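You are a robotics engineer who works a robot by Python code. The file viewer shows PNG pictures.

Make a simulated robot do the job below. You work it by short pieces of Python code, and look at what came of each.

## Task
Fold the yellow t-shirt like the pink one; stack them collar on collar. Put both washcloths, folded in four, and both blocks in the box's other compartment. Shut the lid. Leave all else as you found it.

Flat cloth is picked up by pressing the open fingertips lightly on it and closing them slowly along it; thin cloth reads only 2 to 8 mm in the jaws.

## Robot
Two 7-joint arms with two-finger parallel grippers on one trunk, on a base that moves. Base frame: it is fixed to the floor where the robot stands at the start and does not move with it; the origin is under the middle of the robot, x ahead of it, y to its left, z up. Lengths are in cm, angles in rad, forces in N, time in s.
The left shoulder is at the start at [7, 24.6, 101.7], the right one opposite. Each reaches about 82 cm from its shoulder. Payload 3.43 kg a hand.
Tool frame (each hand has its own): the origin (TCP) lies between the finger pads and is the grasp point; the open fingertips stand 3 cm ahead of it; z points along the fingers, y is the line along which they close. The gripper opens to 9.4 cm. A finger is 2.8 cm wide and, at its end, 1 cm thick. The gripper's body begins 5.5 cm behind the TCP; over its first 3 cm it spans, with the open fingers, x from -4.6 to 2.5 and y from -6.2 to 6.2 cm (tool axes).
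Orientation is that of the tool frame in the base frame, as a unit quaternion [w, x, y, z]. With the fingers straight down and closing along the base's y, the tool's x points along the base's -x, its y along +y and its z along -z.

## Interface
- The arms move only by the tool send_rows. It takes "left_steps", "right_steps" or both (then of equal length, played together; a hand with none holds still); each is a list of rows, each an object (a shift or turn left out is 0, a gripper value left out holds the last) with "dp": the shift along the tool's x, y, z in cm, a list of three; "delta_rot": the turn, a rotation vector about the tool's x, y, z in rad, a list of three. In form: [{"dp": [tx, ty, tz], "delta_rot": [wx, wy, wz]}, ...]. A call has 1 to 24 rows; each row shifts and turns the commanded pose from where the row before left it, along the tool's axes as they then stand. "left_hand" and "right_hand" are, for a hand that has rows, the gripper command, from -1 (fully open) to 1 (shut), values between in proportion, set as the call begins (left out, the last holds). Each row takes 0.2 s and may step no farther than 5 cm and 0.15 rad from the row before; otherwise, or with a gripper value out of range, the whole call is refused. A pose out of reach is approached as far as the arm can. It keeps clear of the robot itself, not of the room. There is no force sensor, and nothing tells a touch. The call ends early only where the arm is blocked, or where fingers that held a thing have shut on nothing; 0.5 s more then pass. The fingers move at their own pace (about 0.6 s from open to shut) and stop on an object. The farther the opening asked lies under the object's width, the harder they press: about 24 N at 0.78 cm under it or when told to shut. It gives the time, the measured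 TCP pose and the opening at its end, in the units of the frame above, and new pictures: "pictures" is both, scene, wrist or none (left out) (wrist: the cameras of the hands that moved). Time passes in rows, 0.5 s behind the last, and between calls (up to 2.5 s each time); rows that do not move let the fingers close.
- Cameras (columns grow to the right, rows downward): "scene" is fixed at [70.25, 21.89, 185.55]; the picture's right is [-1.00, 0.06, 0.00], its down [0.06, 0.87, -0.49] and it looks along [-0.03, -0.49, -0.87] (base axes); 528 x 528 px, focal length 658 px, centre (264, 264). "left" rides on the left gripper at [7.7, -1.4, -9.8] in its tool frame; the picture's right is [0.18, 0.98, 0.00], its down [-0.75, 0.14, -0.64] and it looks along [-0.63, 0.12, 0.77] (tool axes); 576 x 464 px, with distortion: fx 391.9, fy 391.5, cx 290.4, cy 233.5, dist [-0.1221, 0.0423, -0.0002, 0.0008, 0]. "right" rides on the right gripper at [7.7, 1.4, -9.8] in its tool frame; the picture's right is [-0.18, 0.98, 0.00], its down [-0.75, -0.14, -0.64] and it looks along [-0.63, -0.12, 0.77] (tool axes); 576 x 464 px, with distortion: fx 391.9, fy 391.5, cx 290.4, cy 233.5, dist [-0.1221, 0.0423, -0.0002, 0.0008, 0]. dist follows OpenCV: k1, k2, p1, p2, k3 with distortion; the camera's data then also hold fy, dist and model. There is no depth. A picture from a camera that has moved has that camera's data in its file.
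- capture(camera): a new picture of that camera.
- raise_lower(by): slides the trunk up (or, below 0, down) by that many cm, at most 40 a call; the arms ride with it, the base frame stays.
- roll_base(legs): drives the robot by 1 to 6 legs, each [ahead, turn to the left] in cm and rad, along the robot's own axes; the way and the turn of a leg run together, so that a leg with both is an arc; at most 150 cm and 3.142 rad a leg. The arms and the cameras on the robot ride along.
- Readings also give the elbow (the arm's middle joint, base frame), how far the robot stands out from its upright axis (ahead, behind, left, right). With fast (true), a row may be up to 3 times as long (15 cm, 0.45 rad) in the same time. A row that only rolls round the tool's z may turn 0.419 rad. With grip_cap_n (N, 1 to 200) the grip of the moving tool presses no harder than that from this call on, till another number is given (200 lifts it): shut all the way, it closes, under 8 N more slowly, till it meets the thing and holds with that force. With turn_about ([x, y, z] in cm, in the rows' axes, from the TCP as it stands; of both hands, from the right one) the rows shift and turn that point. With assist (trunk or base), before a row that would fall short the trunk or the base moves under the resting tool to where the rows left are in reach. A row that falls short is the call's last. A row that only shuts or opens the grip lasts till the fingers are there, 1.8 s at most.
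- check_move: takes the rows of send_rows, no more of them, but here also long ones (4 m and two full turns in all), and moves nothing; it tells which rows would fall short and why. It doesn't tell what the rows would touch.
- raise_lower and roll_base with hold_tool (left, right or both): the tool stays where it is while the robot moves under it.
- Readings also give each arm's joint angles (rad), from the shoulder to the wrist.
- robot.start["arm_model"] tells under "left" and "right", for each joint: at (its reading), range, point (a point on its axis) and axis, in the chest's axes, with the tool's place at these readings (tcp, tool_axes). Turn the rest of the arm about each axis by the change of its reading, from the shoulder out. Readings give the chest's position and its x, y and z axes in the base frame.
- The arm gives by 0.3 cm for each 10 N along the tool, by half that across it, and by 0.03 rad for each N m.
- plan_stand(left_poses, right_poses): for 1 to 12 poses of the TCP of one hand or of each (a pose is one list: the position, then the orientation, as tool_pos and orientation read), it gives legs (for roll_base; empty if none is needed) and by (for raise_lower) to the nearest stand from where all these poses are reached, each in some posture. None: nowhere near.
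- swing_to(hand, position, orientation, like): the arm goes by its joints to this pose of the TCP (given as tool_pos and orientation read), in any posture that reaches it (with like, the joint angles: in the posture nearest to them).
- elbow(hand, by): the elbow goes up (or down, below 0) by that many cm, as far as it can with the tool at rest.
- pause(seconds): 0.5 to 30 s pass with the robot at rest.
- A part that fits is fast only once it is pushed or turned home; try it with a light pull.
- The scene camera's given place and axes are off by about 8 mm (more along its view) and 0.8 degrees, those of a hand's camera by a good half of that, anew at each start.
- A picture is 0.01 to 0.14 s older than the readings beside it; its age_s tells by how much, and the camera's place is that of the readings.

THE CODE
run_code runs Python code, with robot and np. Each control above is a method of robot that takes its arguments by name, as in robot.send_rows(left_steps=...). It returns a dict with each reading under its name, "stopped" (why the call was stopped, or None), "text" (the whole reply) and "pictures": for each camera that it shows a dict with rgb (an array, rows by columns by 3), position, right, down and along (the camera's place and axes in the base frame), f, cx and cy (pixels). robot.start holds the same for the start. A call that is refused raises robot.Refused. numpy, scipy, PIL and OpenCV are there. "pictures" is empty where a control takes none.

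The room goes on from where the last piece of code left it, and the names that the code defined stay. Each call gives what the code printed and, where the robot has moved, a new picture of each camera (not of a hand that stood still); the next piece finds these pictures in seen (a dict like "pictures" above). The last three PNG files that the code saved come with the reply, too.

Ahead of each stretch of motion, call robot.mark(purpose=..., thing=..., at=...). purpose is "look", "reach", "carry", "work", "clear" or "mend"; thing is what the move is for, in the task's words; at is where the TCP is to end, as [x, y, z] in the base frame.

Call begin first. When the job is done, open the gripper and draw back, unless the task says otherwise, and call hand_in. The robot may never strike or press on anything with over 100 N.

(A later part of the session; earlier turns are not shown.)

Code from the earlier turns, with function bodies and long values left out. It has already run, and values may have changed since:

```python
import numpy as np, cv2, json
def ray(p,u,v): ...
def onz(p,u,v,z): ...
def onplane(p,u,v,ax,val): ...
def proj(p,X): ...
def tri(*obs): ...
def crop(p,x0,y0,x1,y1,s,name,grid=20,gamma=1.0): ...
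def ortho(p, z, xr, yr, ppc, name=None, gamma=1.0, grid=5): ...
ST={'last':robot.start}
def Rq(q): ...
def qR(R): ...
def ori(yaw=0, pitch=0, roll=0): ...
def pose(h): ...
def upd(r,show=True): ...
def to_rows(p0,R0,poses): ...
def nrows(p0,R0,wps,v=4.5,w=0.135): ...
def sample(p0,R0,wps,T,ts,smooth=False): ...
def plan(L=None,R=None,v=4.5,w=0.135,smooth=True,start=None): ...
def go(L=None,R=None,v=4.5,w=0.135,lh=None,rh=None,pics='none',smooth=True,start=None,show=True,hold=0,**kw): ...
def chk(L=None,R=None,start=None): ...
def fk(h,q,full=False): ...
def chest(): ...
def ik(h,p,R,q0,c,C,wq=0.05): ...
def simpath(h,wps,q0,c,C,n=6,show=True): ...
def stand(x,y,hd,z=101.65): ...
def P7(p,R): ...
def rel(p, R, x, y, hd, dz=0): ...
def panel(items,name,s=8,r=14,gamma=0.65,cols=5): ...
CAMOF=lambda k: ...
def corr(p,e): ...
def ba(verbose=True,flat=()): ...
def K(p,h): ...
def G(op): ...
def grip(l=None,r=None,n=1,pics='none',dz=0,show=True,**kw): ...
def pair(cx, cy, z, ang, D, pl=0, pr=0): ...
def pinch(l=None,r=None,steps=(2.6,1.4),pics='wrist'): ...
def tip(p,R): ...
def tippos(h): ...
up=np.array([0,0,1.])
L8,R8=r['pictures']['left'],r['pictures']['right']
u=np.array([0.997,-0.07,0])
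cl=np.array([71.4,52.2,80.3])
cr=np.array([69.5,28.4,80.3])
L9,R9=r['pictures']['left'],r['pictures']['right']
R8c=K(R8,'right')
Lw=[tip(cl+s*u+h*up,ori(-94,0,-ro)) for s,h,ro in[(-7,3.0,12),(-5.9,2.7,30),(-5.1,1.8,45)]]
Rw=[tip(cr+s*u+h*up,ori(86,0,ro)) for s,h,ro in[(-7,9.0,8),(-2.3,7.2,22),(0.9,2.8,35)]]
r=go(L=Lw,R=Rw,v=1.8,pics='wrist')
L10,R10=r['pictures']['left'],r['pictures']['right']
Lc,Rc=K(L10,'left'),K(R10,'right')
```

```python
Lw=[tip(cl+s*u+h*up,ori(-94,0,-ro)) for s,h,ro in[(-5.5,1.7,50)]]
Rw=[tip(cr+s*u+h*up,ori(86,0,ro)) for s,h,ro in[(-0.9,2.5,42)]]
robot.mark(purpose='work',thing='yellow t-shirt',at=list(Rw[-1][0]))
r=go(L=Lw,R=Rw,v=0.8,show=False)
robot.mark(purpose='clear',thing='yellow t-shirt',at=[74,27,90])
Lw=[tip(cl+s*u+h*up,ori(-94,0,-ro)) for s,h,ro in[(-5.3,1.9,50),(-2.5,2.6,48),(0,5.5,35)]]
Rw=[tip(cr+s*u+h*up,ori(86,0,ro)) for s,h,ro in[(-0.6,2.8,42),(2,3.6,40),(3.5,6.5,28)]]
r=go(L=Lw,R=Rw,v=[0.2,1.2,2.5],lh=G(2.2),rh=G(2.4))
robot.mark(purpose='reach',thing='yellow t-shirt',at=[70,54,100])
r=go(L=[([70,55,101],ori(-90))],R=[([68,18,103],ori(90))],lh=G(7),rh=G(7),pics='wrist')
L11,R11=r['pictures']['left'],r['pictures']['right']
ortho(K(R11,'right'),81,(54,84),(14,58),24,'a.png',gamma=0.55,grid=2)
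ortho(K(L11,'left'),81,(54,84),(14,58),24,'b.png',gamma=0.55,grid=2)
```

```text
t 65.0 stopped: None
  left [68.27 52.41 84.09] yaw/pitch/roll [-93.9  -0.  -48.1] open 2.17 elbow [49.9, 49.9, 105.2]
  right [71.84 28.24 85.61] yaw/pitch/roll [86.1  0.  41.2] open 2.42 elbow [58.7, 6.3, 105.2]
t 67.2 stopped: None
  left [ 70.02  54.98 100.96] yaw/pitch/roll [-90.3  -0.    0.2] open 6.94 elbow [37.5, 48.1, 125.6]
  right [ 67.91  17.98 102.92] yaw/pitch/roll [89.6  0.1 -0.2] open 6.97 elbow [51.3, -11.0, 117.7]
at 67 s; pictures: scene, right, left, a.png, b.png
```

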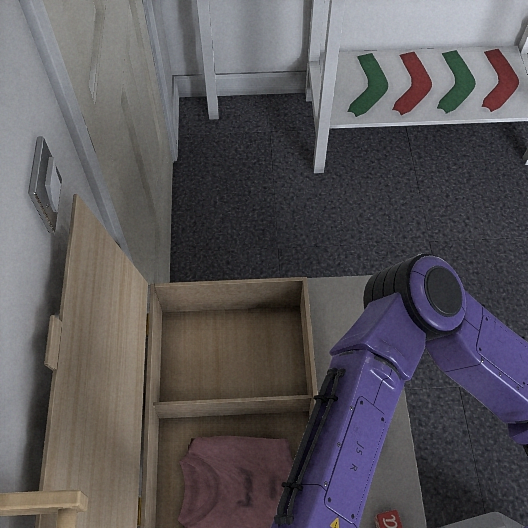

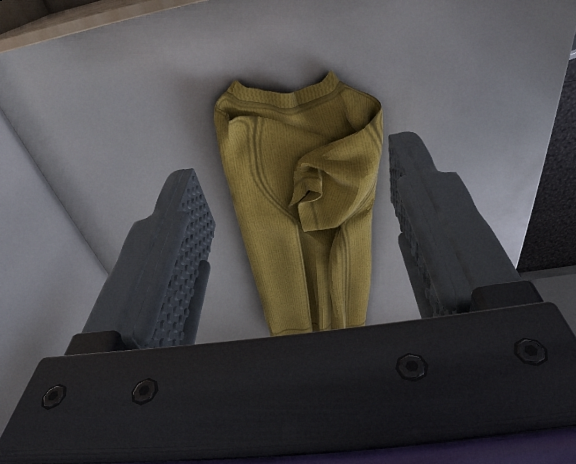

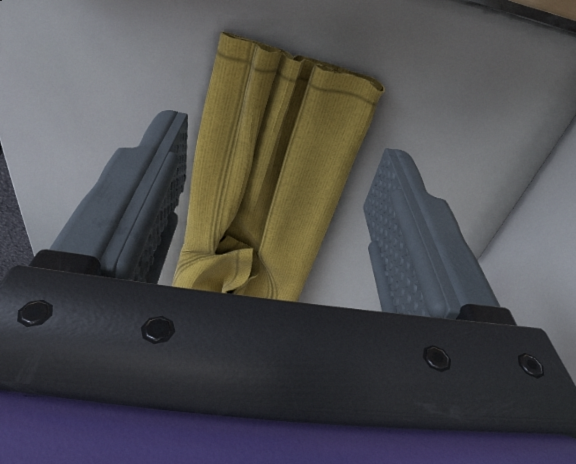

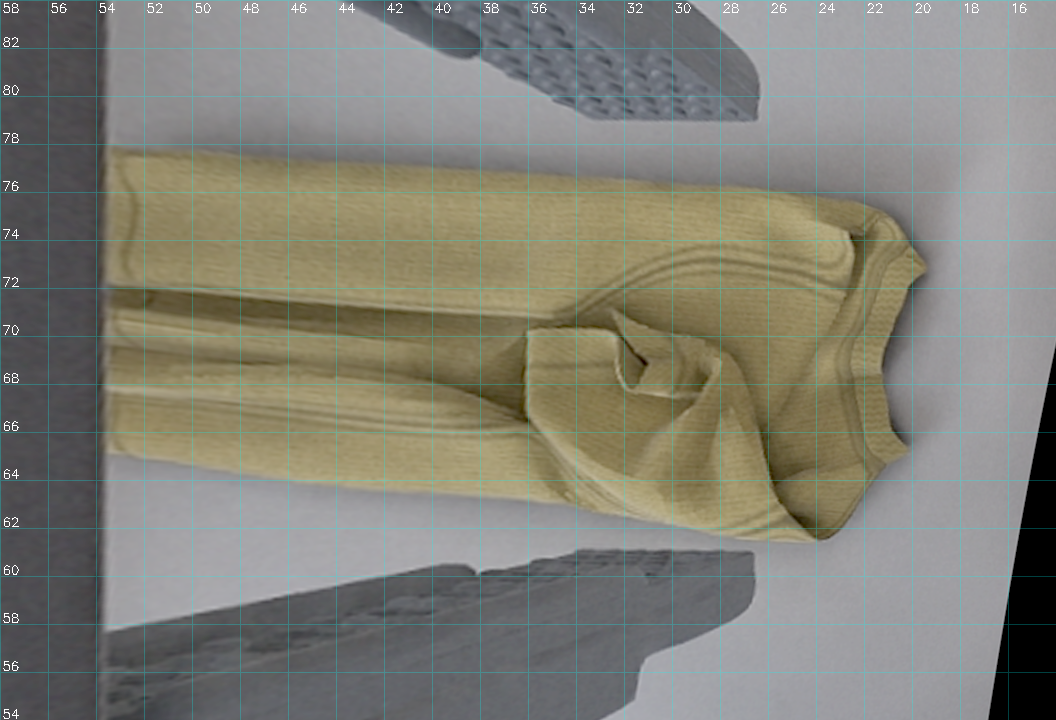

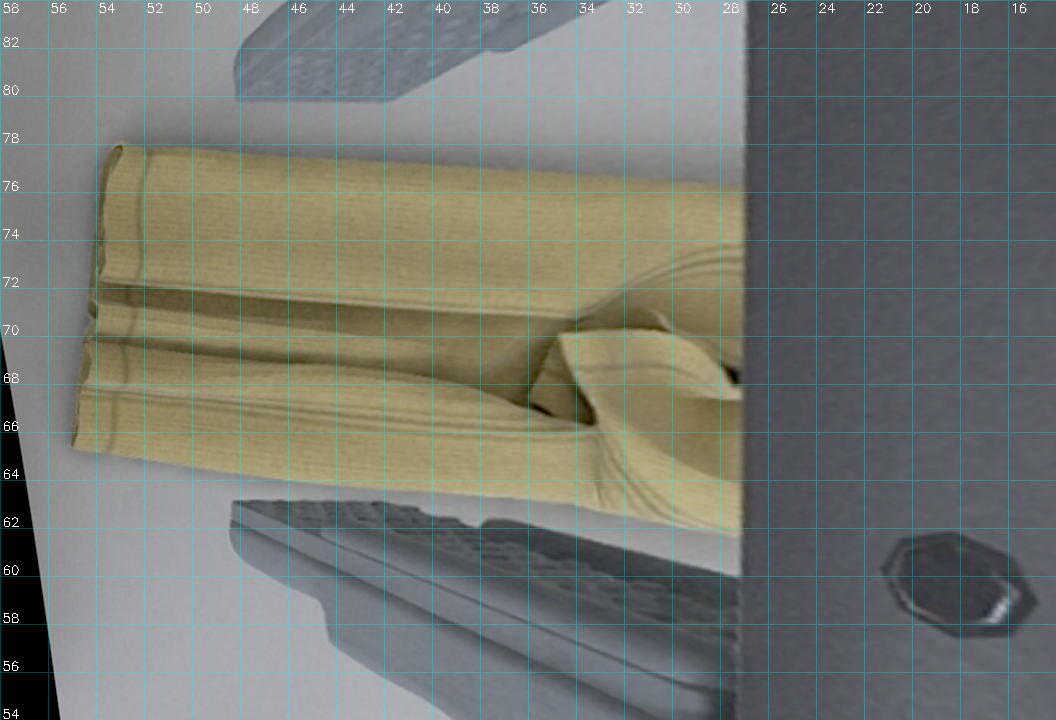

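```python
crop(R11,200,60,400,260,5,'a.png',gamma=0.5)
crop(L11,160,200,320,300,6,'b.png',gamma=0.5)
Lc,Rc=K(L11,'left'),K(R11,'right')
print('cuff lower corner',tri((Lc,253,248),(Rc,303,231)))
print('underarm',tri((Lc,213,254),(Rc,337,228)))
print('cuff pt',tri((Lc,259,275),(Rc,298,204)))
print('first cuff',tri((Lc,263,274),(Rc,290,203)))
```

```text
cuff lower corner (array([70.16, 35.38, 81.74]), [0.03, 0.03])
underarm (array([66.5 , 34.82, 82.76]), [0.22, 0.22])
cuff pt (array([70.64, 31.84, 81.93]), [0.59, 0.59])
first cuff (array([71.23, 31.77, 81.65]), [0.42, 0.42])
at 67 s; pictures: a.png, b.png
```

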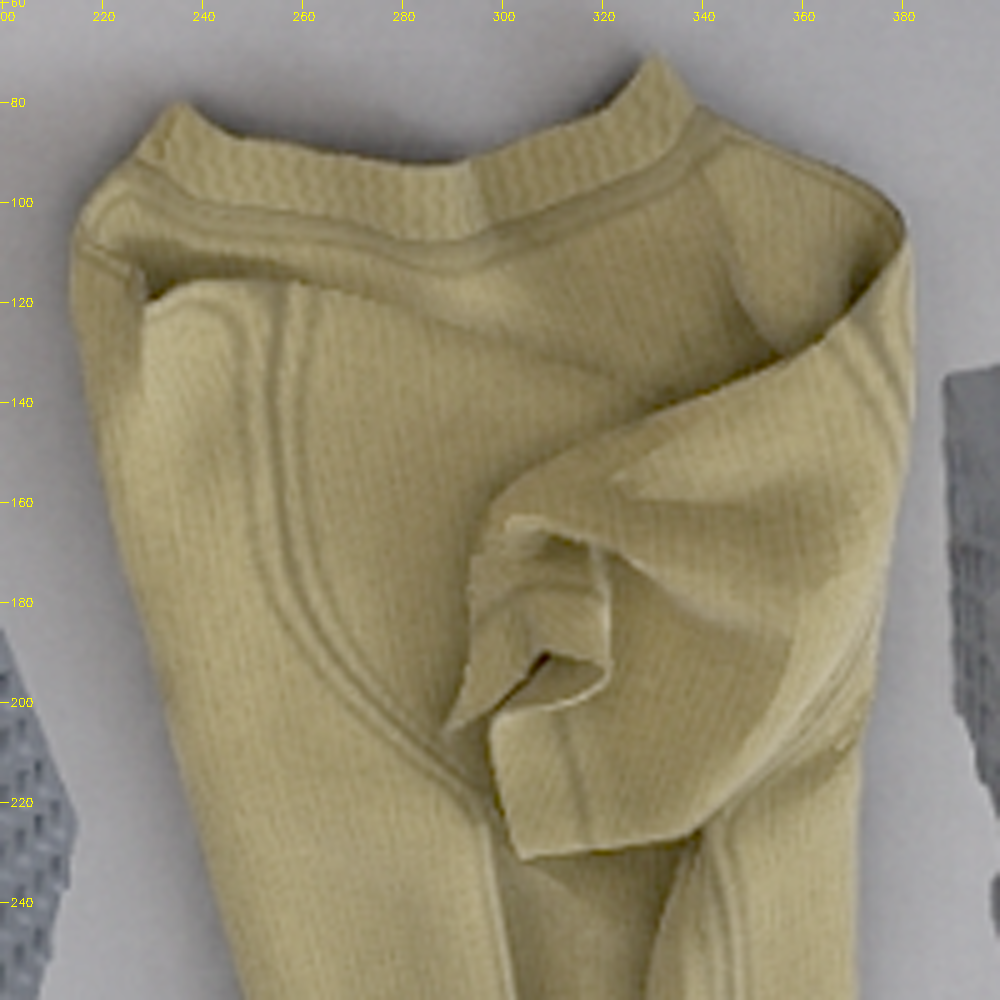

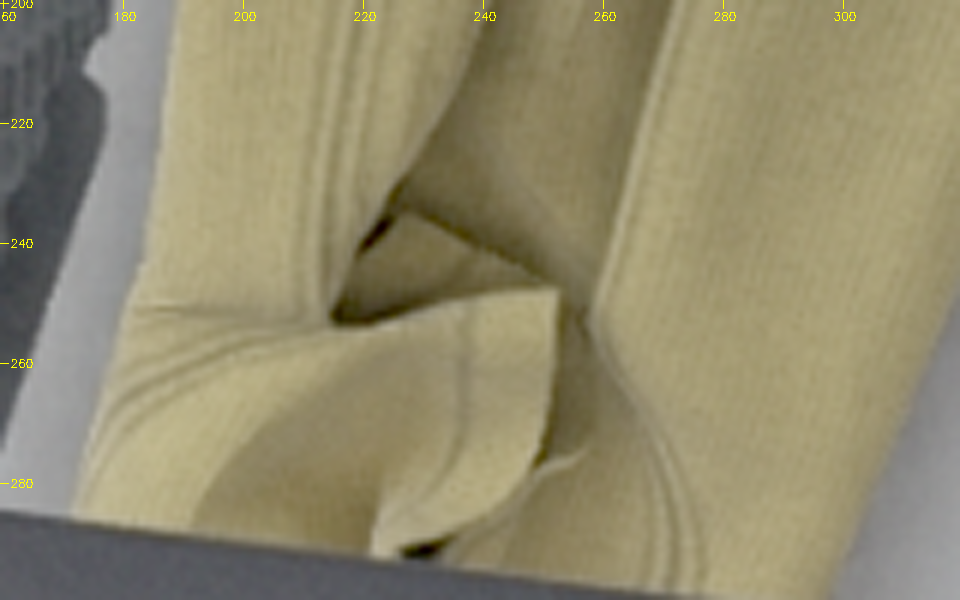

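```python
Lw=[([71,55,95],ori(-40)),([71,54,89.5],ori(-4))]
Rw=[([66.5,22,95],ori(90)),([65.0,26.5,89.5],ori(90))]
chk(L=Lw,R=Rw)
robot.mark(purpose='reach',thing='yellow t-shirt',at=[65,26.5,89.5])
r=go(L=Lw,R=Rw,lh=G(5),rh=G(7),pics='wrist')
L12,R12=r['pictures']['left'],r['pictures']['right']
crop(R12,60,0,400,300,3,'a.png',gamma=0.5)
crop(L12,60,0,460,300,3,'b.png',gamma=0.5)
```

```text
every row is in reach
t 70.2 stopped: None
  left [70.96 53.97 89.57] yaw/pitch/roll [-3.9  0.1  0.1] open 5.05 elbow [41.1, 47.8, 122.7]
  right [64.89 26.47 89.56] yaw/pitch/roll [90.2 -0.  -0.3] open 6.97 elbow [56.3, -5.7, 112.9]
at 70 s; pictures: scene, right, left, a.png, b.png
```

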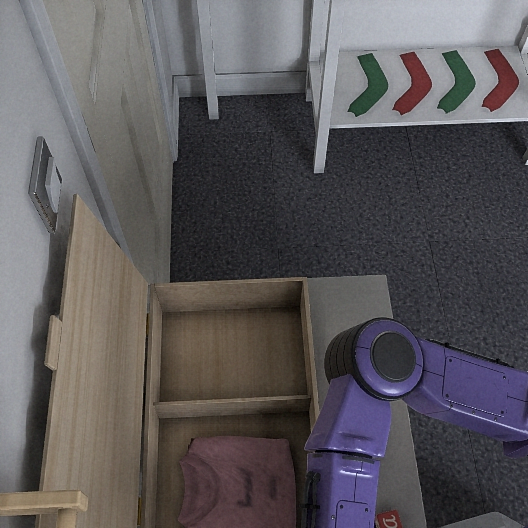

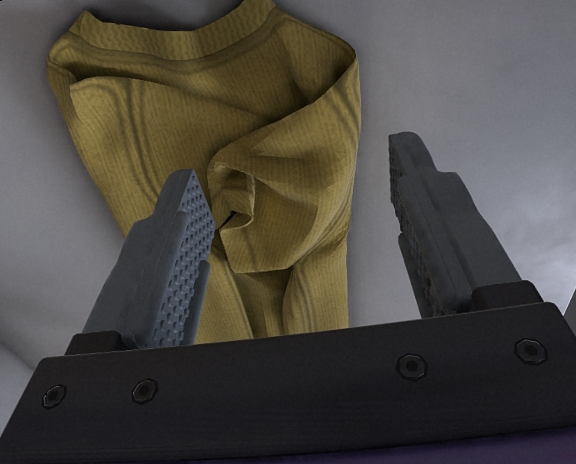

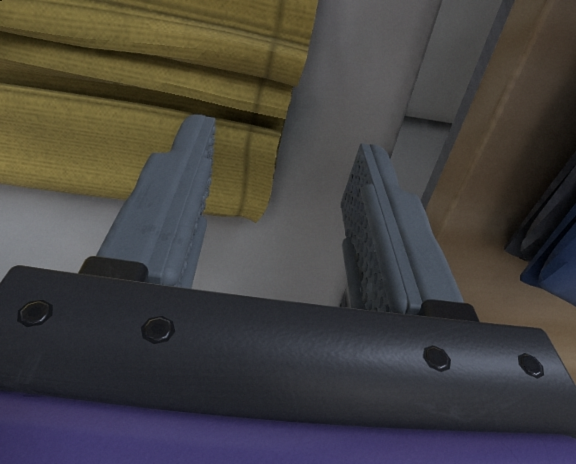

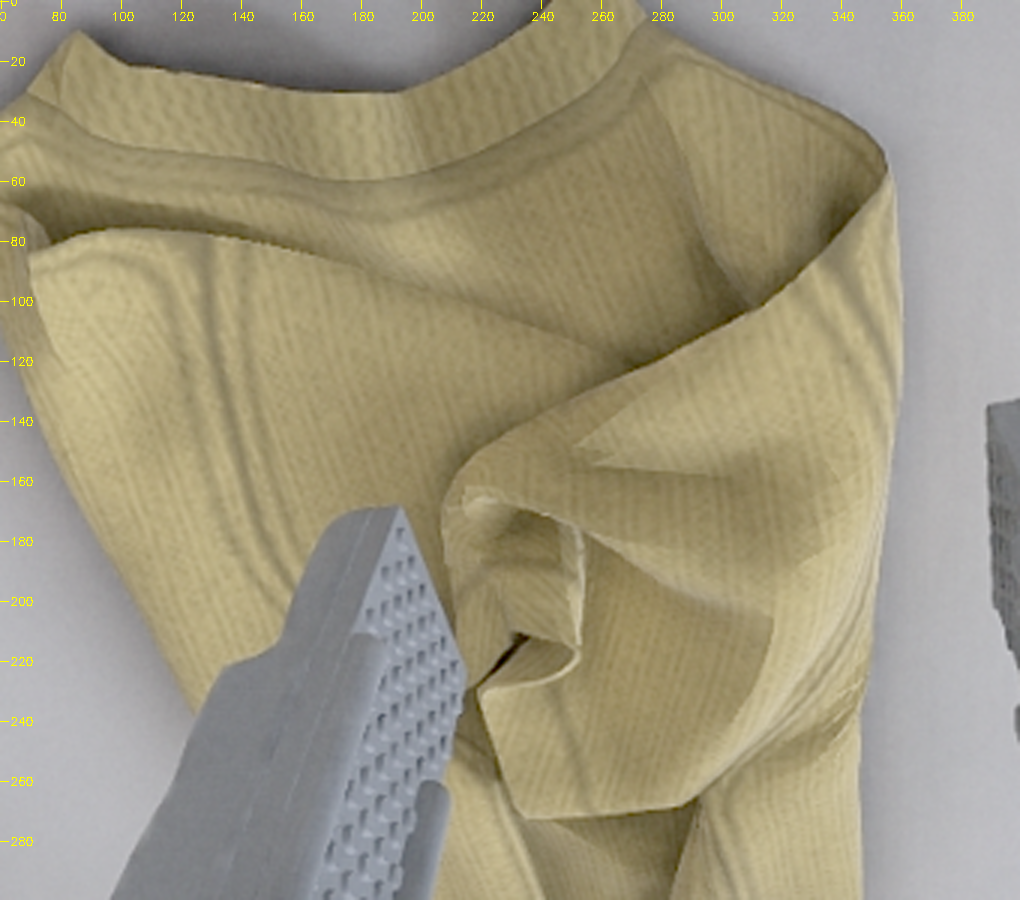

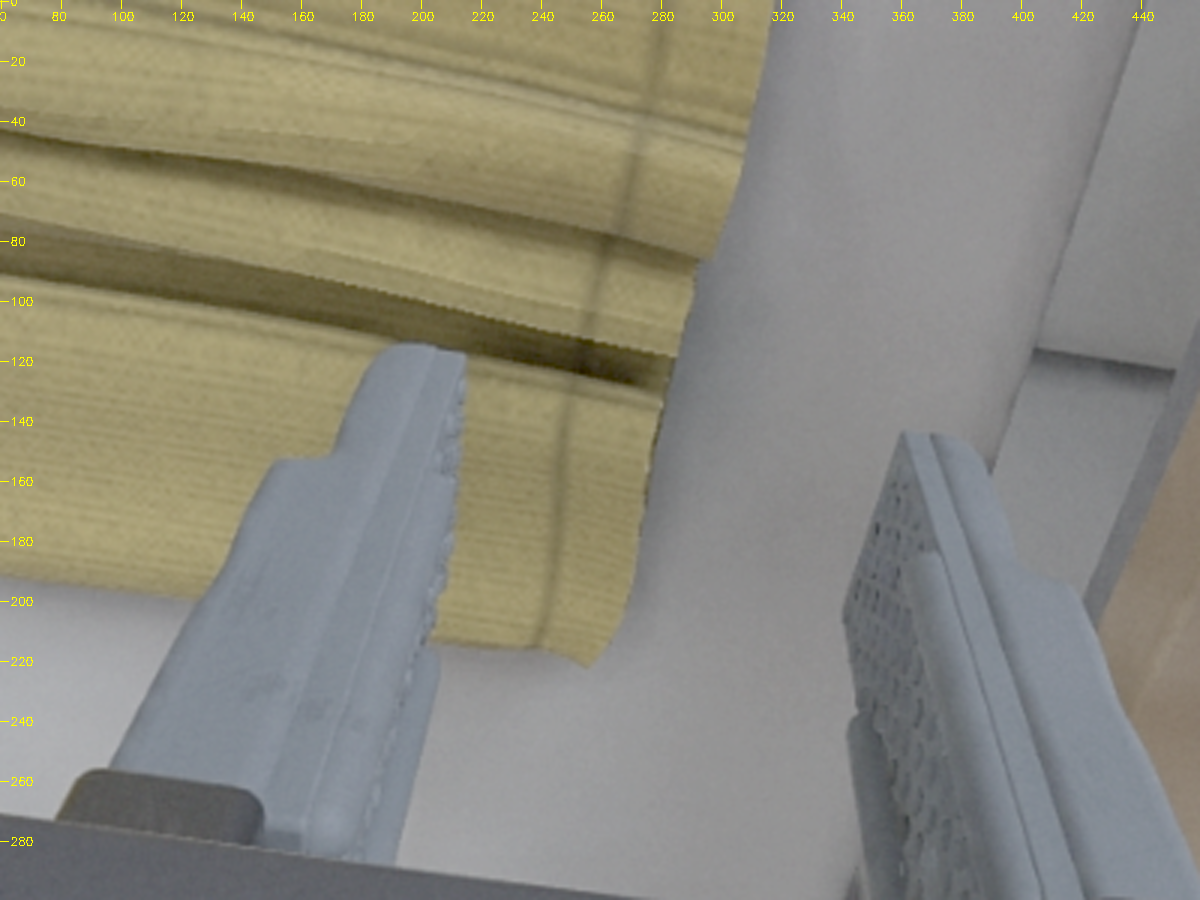

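```python
A,B=K(R11,'right'),K(R12,'right')
for n,a,b in[('tip',(319,169),(250,173)),('lipcrest',(301,163),(215,163)),('lip2',(321,194),(252,219)),('dark',(309,190),(235,211)),('cuffmid',(297.5,203),(218.5,230)),('lowcorner',(304,231),(234,272)),('shoulder fold',(380,106),(354,53)),('collar far',(235,80),(85,10)),('under',(339,225),(292,264)),('dent',(322,156),(252,149)),('dent2',(358,187),(316,207))]:
    print(n,tri((A,*a),(B,*b)))
A,B=K(L11,'left'),K(L12,'left')
for n,a,b in[('far corner',(383,88),(255,222)),('far flap edge',(314,66),(281,133)),('near flap edge',(283,54),(297,86)),('seam',(254,44),(307,49))]:
    print(n,tri((A,*a),(B,*b)))
ortho(B,81,(64,80),(44,58),40,'a.png',gamma=0.55,grid=2)
crop(L11,200,10,400,130,5,'b.png',gamma=0.5)
```

```text
tip (array([67.49, 28.57, 81.63]), [0.02, 0.02])
lipcrest (array([68.95, 27.39, 82.1 ]), [0.03, 0.03])
lip2 (array([67.62, 30.03, 83.58]), [0.06, 0.06])
dark (array([68.7, 30.2, 82.4]), [0.07, 0.07])
cuffmid (array([70.02, 31.47, 82.27]), [0.02, 0.02])
lowcorner (array([70.01, 34.73, 82.5 ]), [0.04, 0.04])
shoulder fold (array([61.63, 23.61, 81.53]), [0.01, 0.01])
collar far (array([73.03, 19.67, 80.15]), [0.01, 0.01])
under (array([66.48, 34.95, 82.18]), [0.01, 0.01])
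dent (array([67.02, 27.19, 81.78]), [0.0, 0.0])
dent2 (array([64.33, 29.65, 83.94]), [0.05, 0.05])
far corner (array([77.88, 53.19, 81.57]), [0.14, 0.14])
far flap edge (array([72.27, 53.95, 81.5 ]), [0.05, 0.05])
near flap edge (array([69.86, 54.41, 81.48]), [0.09, 0.09])
seam (array([67.88, 54.72, 81.94]), [0.12, 0.12])
at 70 s; pictures: a.png, b.png
```

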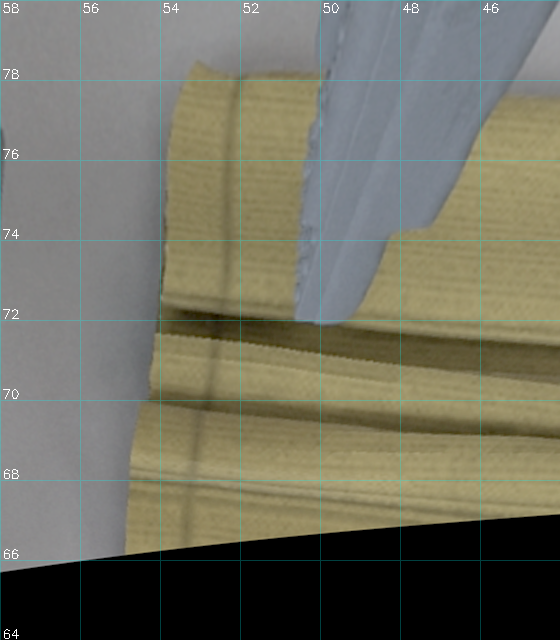

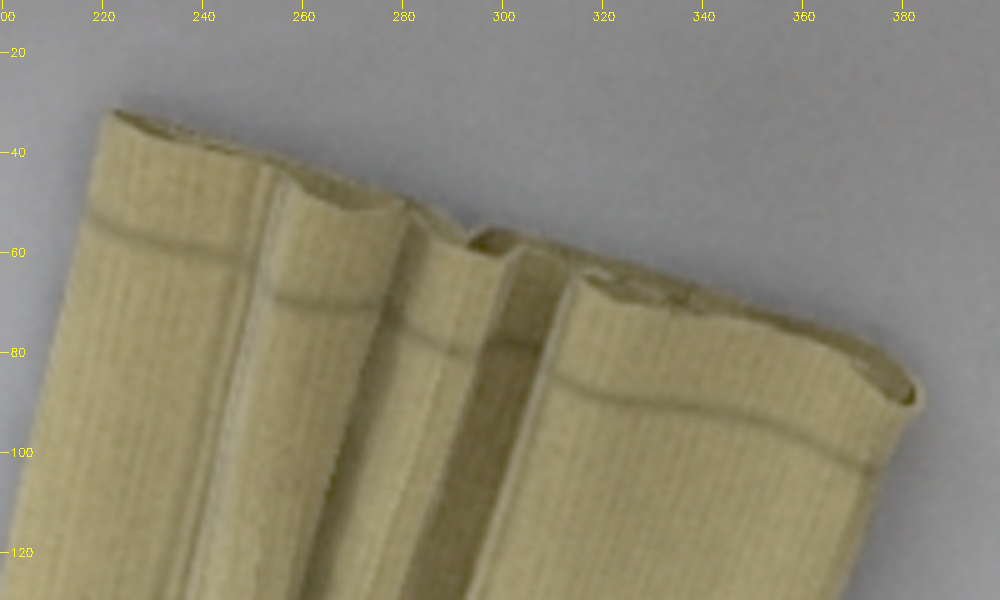

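```python
robot.mark(purpose='work',thing='yellow t-shirt',at=[73,29,85.4])
Rw=[tip([65.6,29.3,84.3],ori(90)),tip([66.1,29.5,82.4],ori(90)),tip([69,29.4,82.4],ori(90)),tip([73.3,29.0,82.3],ori(90)),tip([74.5,28,85],ori(90))]
r=go(R=Rw,v=[1.0,1.0,1.2,1.2,2],rh=1,show=False)
robot.mark(purpose='clear',thing='yellow t-shirt',at=[64,16,102])
r=go(R=[([71,23,96],ori(90)),([63,16,102],ori(90))],rh=G(7),pics='wrist')
R13=r['pictures']['right']
crop(R13,120,40,420,340,3,'a.png',gamma=0.5)
ortho(K(R13,'right'),81,(54,84),(14,58),24,'b.png',gamma=0.55,grid=2)
```

```text
t 75.4 stopped: None
  left [70.99 54.   89.53] yaw/pitch/roll [-4. -0.  0.] open 5.05 elbow [41.1, 47.8, 122.6]
  right [ 63.05  16.03 101.98] yaw/pitch/roll [90.   0.1  0.1] open 7.04 elbow [49.5, -14.5, 116.9]
at 75 s; pictures: scene, right, a.png, b.png
```

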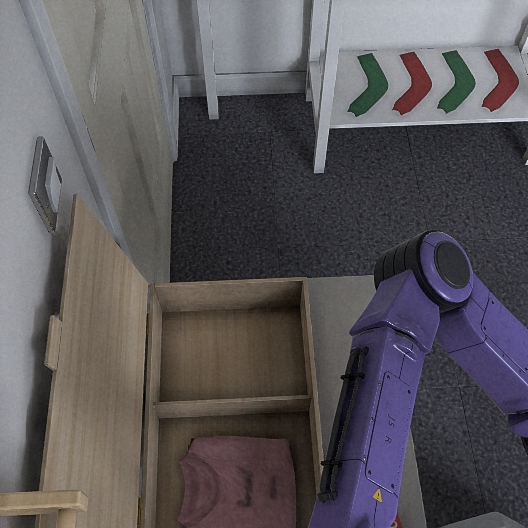

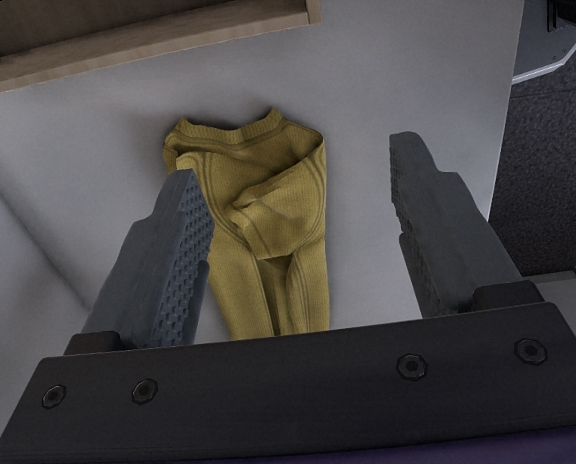

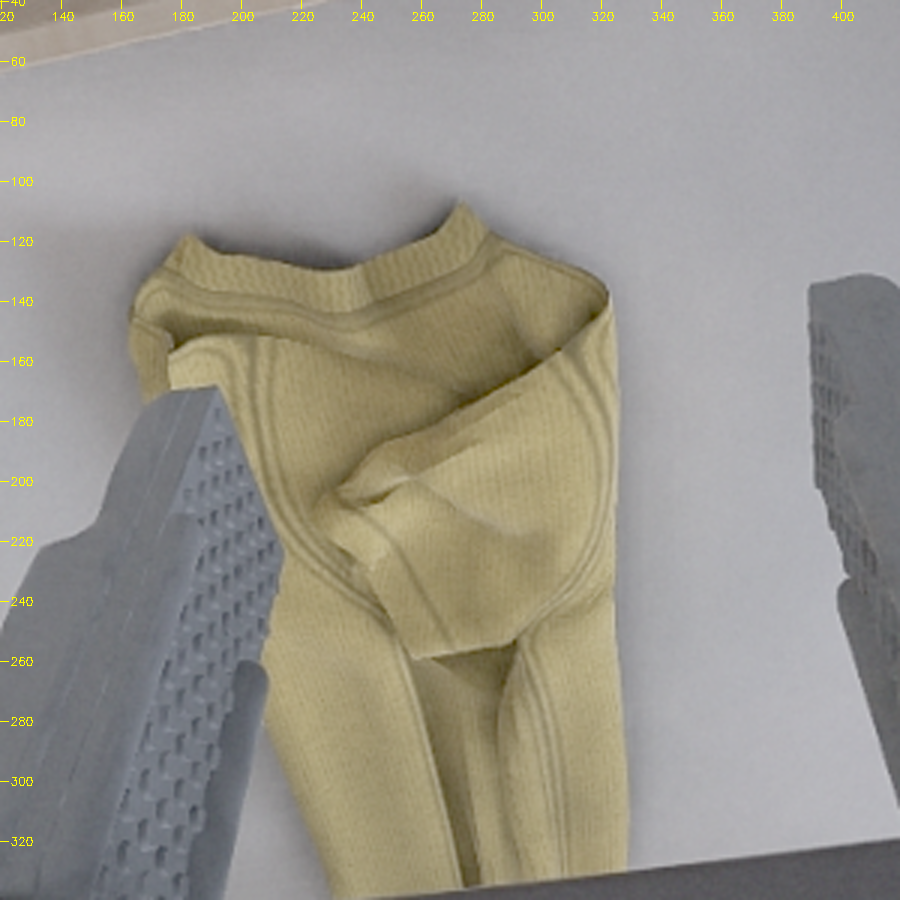

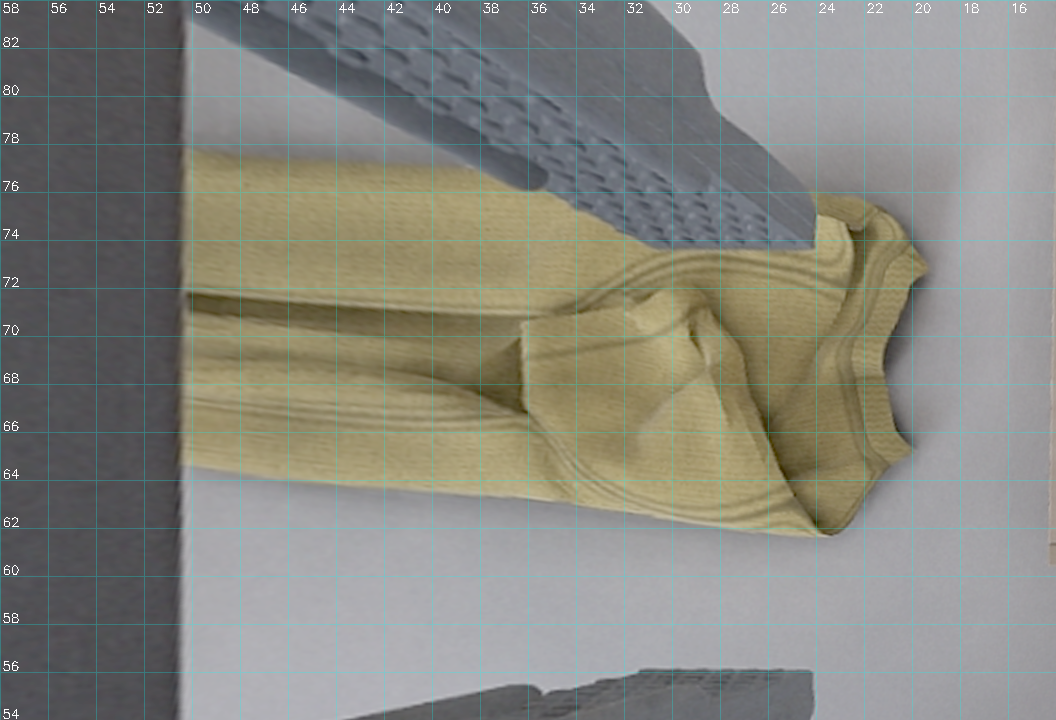

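```python
seq=[([71,52.5,83.2],ori(-4)),([70.5,45,95],ori(-4,0,5)),([70,33,96],ori(-4,0,25)),([69.3,22,85],ori(-4,0,45)),([70,35,95],ori(-4,0,0)),([70.3,39,84],ori(-4,0,-55)),([70,30,103],ori(-4,0,-5)),([74,15,112],ori(-50)),([82,0.7,102],ori(-90,0,15)),([66,0.7,86],ori(-90,0,5))]
for hd in(-20,-28):
    print(hd)
    simpath('left',seq,ST['last']['left_joint angles'],*stand(18.8,24,hd))
    chk(L=[rel(p,R,18.8,24,hd) for p,R in seq])
```

```text
-20
left [71.  52.5 83.2] err 0.0 q [ 2.7   0.12 -0.56  2.04  0.43 -0.79 -0.25] elbow [ 49.  44. 126.]
left [70.5 45.  95. ] err 0.0 q [ 2.91 -0.19 -0.44  2.01  0.54 -1.17  0.08] elbow [ 41.  38. 129.]
left [70. 33. 96.] err 0.0 q [ 2.88 -0.33 -0.03  1.85  0.3  -1.38  0.75] elbow [ 40.  33. 127.]
left [69.3 22.  85. ] err 0.0 q [ 2.36 -0.34  0.32  1.48 -0.02 -1.73  1.52] elbow [ 50.  28. 119.]
left [70. 35. 95.] err 0.01 q [ 2.89  0.68  0.31  1.98 -0.35 -1.45  1.22] elbow [ 48.  58. 123.]
left [70.3 39.  84. ] err 0.02 q [ 2.87  2.06  0.36  1.98 -0.68 -1.58  0.94] elbow [42. 70. 89.]
left [ 70.  30. 103.] err 0.02 q [ 2.85  0.65  0.53  1.8  -0.15 -1.65  1.33] elbow [ 48.  57. 124.]
left [ 74.  15. 112.] err 0.01 q [ 2.45  0.16  0.9   0.97  0.13 -2.18  0.83] elbow [ 53.  40. 123.]
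left [ 82.    0.7 102. ] err 1.48 q [ 2.02 -0.28  0.9   0.34 -0.31 -1.85 -0.1 ] elbow [ 54.  26. 112.]
left [66.   0.7 86. ] err 0.01 q [ 2.16 -0.11  0.89  1.28 -0.43 -1.36  0.19] elbow [ 55.  31. 116.]
left hand would fall short: row 9 (row 9: the arm is stretched; short by 4.7 cm and 0.192 rad; another posture of the arm reaches the last pose; with assist the robot looks for a place from which the rows are in reach)
-28
left [71.  52.5 83.2] err 0.01 q [ 2.78  0.19 -0.76  2.12  0.38 -0.75 -0.31] elbow [ 50.  43. 127.]
left [70.5 45.  95. ] err 0.0 q [ 2.93 -0.22 -0.66  2.12  0.57 -1.15 -0.03] elbow [ 42.  35. 129.]
left [70. 33. 96.] err 0.21 q [ 2.93 -0.36 -0.2   1.99  0.34 -1.32  0.65] elbow [ 40.  30. 128.]
left [69.3 22.  85. ] err 0.0 q [ 2.46 -0.36  0.14  1.66  0.07 -1.57  1.39] elbow [ 49.  24. 121.]
left [70. 35. 95.] err 0.01 q [ 2.92  1.26  0.49  2.1  -0.53 -1.99  1.72] elbow [ 54.  64. 111.]
left [70.3 39.  84. ] err 0.01 q [ 2.86  2.5   0.7   2.06 -0.68 -2.11  1.27] elbow [42. 61. 80.]
left [ 70.  30. 103.] err 0.01 q [ 2.9   1.01  0.62  1.93 -0.28 -1.92  1.67] elbow [ 53.  60. 117.]
left [ 74.  15. 112.] err 0.0 q [ 2.48  0.43  0.98  1.2  -0.   -2.22  1.  ] elbow [ 57.  43. 122.]
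left [ 82.    0.7 102. ] err 0.01 q [ 2.02  0.02  1.2   0.64 -0.61 -1.96  0.11] elbow [ 59.  28. 113.]
left [66.   0.7 86. ] err 0.01 q [ 1.99  0.23  1.14  1.47 -0.74 -1.56  0.49] elbow [ 62.  33. 112.]
every row is in reach
at 75 s; pictures: scene
```

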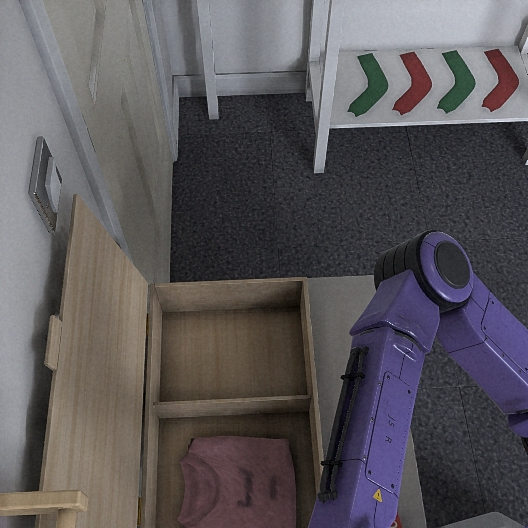

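```python
Lw=[([70.85,51.8,85.3],ori(-4))]
Rw=[([50,6,102],ori(48,14))]
chk(L=Lw+[([70.85,51.6,83.1],ori(-4)),([70.5,45,95],ori(-4,0,5)),([70,33,96],ori(-4,0,20)),([69.3,22,85],ori(-4,0,28))],R=Rw)
robot.mark(purpose='reach',thing='yellow t-shirt',at=[70.85,51.6,83.1])
r=go(L=Lw,R=Rw,lh=G(4.0),rh=-1,show=False)
r=go(L=[([70.85,51.6,83.1],ori(-4))],v=0.8,pics='wrist')
crop(r['pictures']['left'],100,20,460,280,3,'a.png',gamma=0.55)
```

```text
Traceback (most recent call last):
  File "code38", line 4, in <module>
    chk(L=Lw+[([70.85,51.6,83.1],ori(-4)),([70.5,45,95],ori(-4,0,5)),([70,33,96],ori(-4,0,20)),([69.3,22,85],ori(-4,0,28))],R=Rw)
    ~~~^^^^^^^^^^^^^^^^^^^^^^^^^^^^^^^^^^^^^^^^^^^^^^^^^^^^^^^^^^^^^^^^^^^^^^^^^^^^^^^^^^^^^^^^^^^^^^^^^^^^^^^^^^^^^^^^^^^^^^^^^^
  File "code4", line 79, in chk
    r=robot.check_move(**a); print(r['text']); return r
Refused: give rows for one hand, or as many for the one as for the other
at 75 s; pictures: none, as the robot has not moved
```

```python
chk(L=Lw+[([70.85,51.6,83.1],ori(-4)),([70.5,45,95],ori(-4,0,5)),([70,33,96],ori(-4,0,20)),([69.3,22,85],ori(-4,0,28))]);chk(R=Rw)
robot.mark(purpose='reach',thing='yellow t-shirt',at=[70.85,51.6,83.1])
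r=go(L=Lw,R=Rw,lh=G(4.0),rh=-1,show=False)
r=go(L=[([70.85,51.6,83.1],ori(-4))],v=0.8,pics='wrist')
crop(r['pictures']['left'],100,20,460,280,3,'a.png',gamma=0.55)
```

```text
left hand would fall short: row 5 (row 5: the arm would meet the other arm; short by 11.7 cm and 0.105 rad; no clear posture reaches the last pose from here; it does with the base 10.0 cm ahead and 0.0 to the left and the trunk moved by 15.0; it does with the tool turned by [-0.524, 0.035, 0.0] rad about the base axes; with assist the robot looks for a place from which the rows are in reach)
every row is in reach
t 78.3 stopped: None
  left [70.82 51.54 83.29] yaw/pitch/roll [-3.9  0.1  0.1] open 4.06 elbow [43.0, 47.7, 120.6]
  right [ 50.03   5.95 102.17] yaw/pitch/roll [48.3 13.7  0. ] open 9.39 elbow [38.7, -26.4, 105.9]
at 78 s; pictures: scene, right, left, a.png
```

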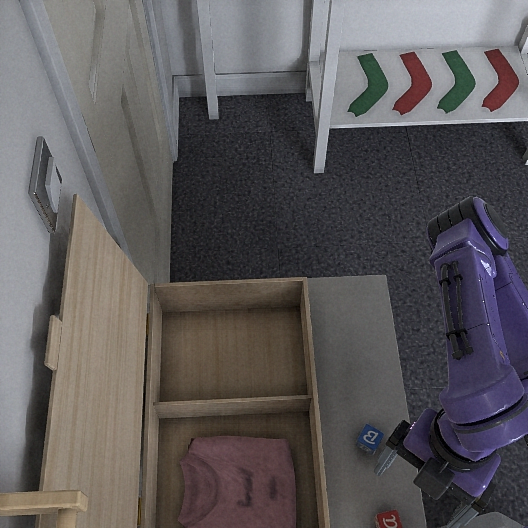

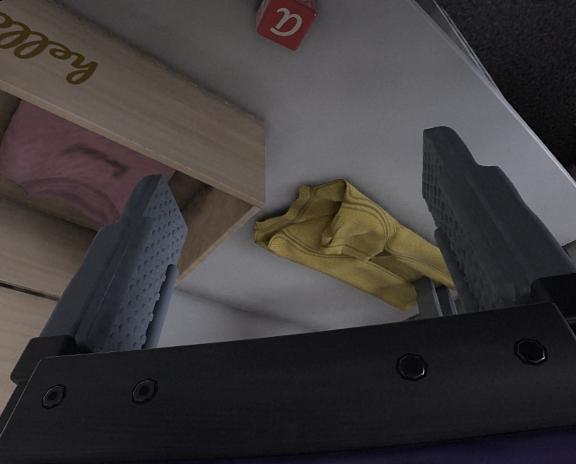

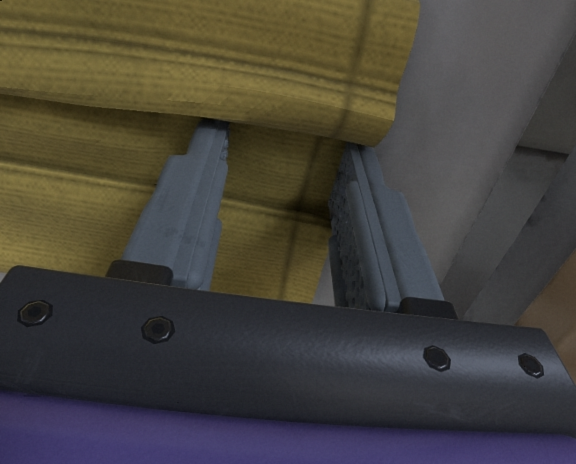

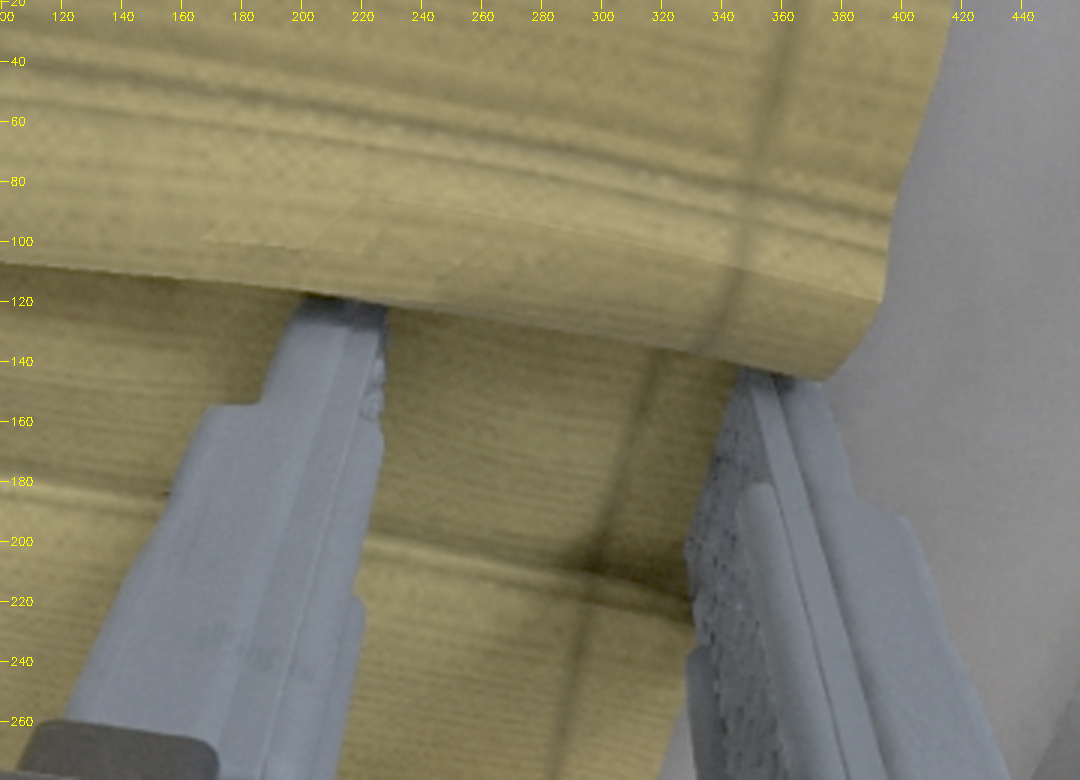

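```python
robot.mark(purpose='work',thing='yellow t-shirt',at=[70.4,45,93])
r=pinch(True,None,steps=(2.6,1.4))
crop(r['pictures']['left'],100,20,460,280,3,'a.png',gamma=0.55)
a=np.array([-0.068,-0.998,0]);h0=np.array([71.0,51.55,80.3])
def hp(s,h,ro=0): return tip(h0+s*a+h*up,ori(-4,0,ro))
chk(L=[hp(4,7),hp(12,12,5),hp(21,10.5,18),hp(27.5,3.2,28)])
```

```text
t 81.3 stopped: None
  left [70.87 51.5  83.27] yaw/pitch/roll [-4.  -0.1 -0. ] open 0.34 elbow [43.0, 47.7, 120.6]
  right [ 50.03   5.93 102.16] yaw/pitch/roll [48.3 13.7  0.2] open 9.39 elbow [38.7, -26.4, 105.9]
every row is in reach
at 81 s; pictures: scene, left, a.png
```

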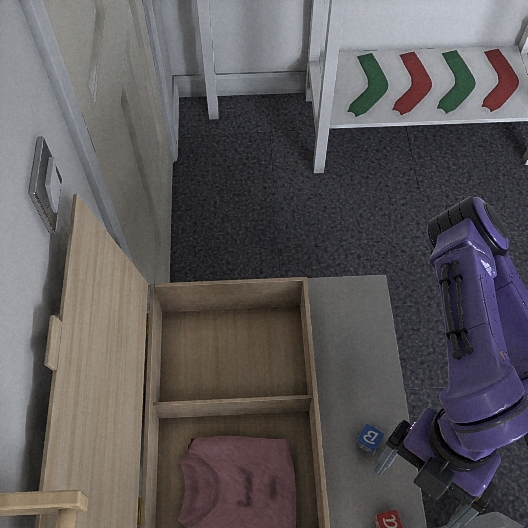

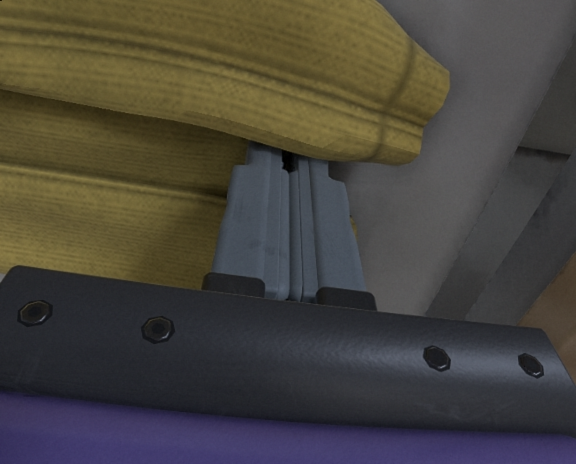

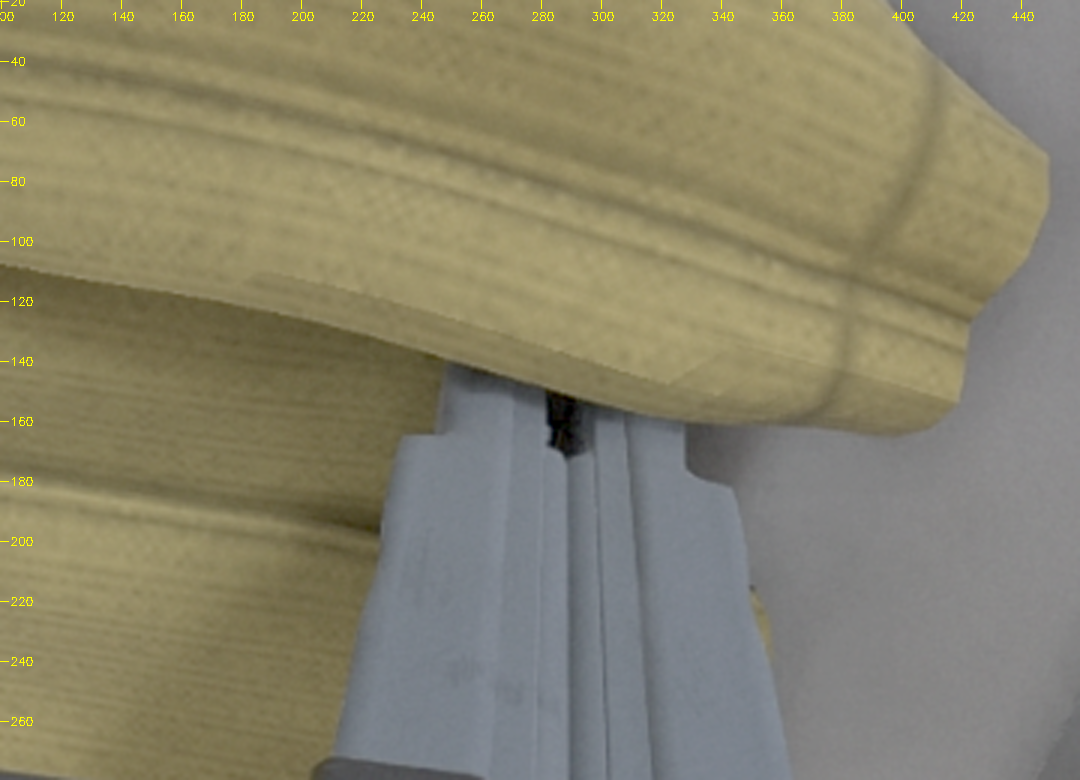

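```python
robot.mark(purpose='work',thing='yellow t-shirt',at=list(hp(11,9.5,5)[0]))
r=go(L=[hp(1,3),hp(5,7.5),hp(11,9.8,5)],v=2.2,pics='wrist')
pr=robot.capture(camera='right')['pictures']['right'];R14=pr
crop(pr,220,120,480,340,4,'a.png',gamma=0.55)
ortho(K(pr,'right'),80.3,(54,84),(14,58),24,'b.png',gamma=0.55,grid=2)
```

```text
t 83.5 stopped: None
  left [70.17 40.41 92.92] yaw/pitch/roll [-4.  -0.   4.7] open 0.34 elbow [39.5, 45.9, 123.9]
  right [ 50.09   5.97 102.16] yaw/pitch/roll [48.3 13.7  0.2] open 9.39 elbow [38.7, -26.4, 105.9]
at 84 s; pictures: scene, left, a.png, b.png
```

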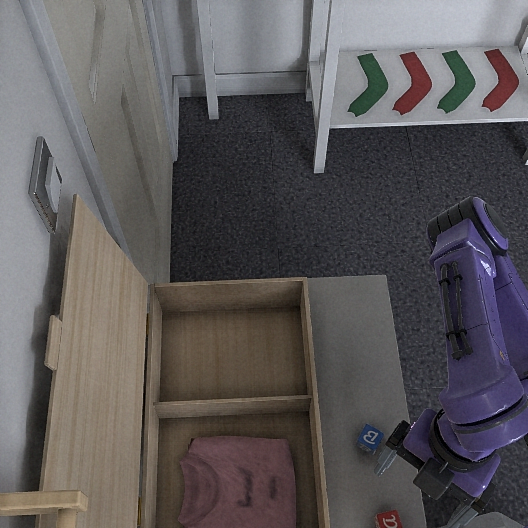

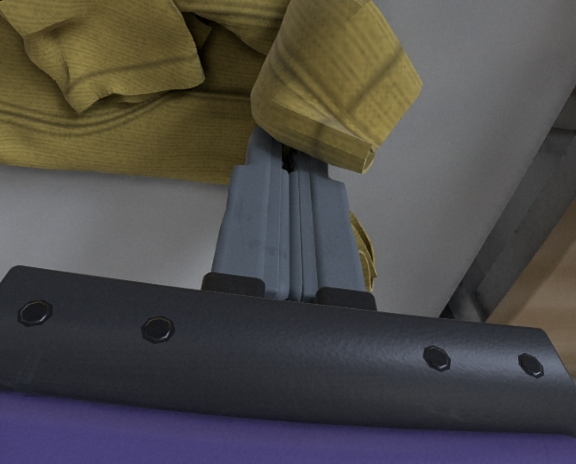

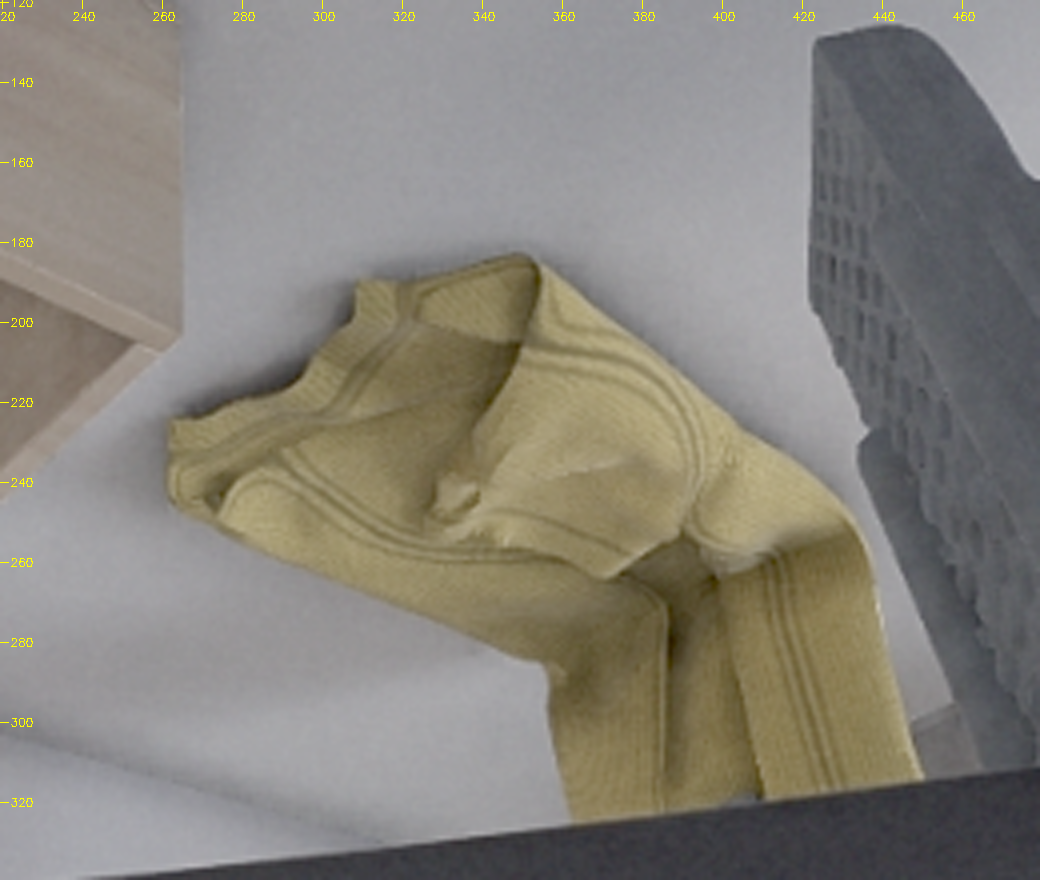

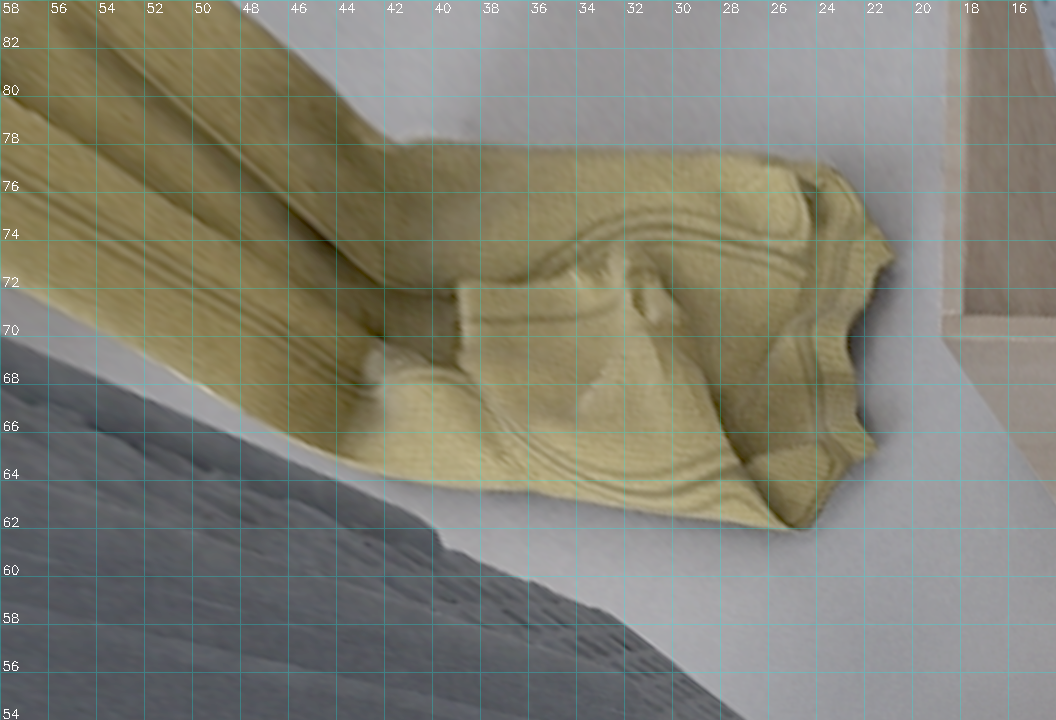

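```python
W=[hp(16,9.5,16),hp(21,6.8,32),hp(23.9,3.3,46)]
c_=chk(L=W)
if 'every row' in c_['text']:
    robot.mark(purpose='work',thing='yellow t-shirt',at=list(W[-1][0]))
    r=go(L=W,v=2.0,pics='wrist')
    pr=robot.capture(camera='right')['pictures']['right'];R15=pr;L15=r['pictures']['left']
    crop(pr,220,120,480,340,4,'a.png',gamma=0.55)
    ortho(K(L15,'left'),82,(54,84),(14,48),24,'b.png',gamma=0.55,grid=2)
```

```text
left hand would fall short: row 3 (row 3: joint 2 at its end (1 is at the shoulder); short by 1.8 cm and 0.087 rad; no clear posture reaches the last pose from here; it does with the tool turned by [-0.017, -0.175, -0.192] rad about the base axes; with assist the robot looks for a place from which the rows are in reach)
at 84 s; pictures: scene
```

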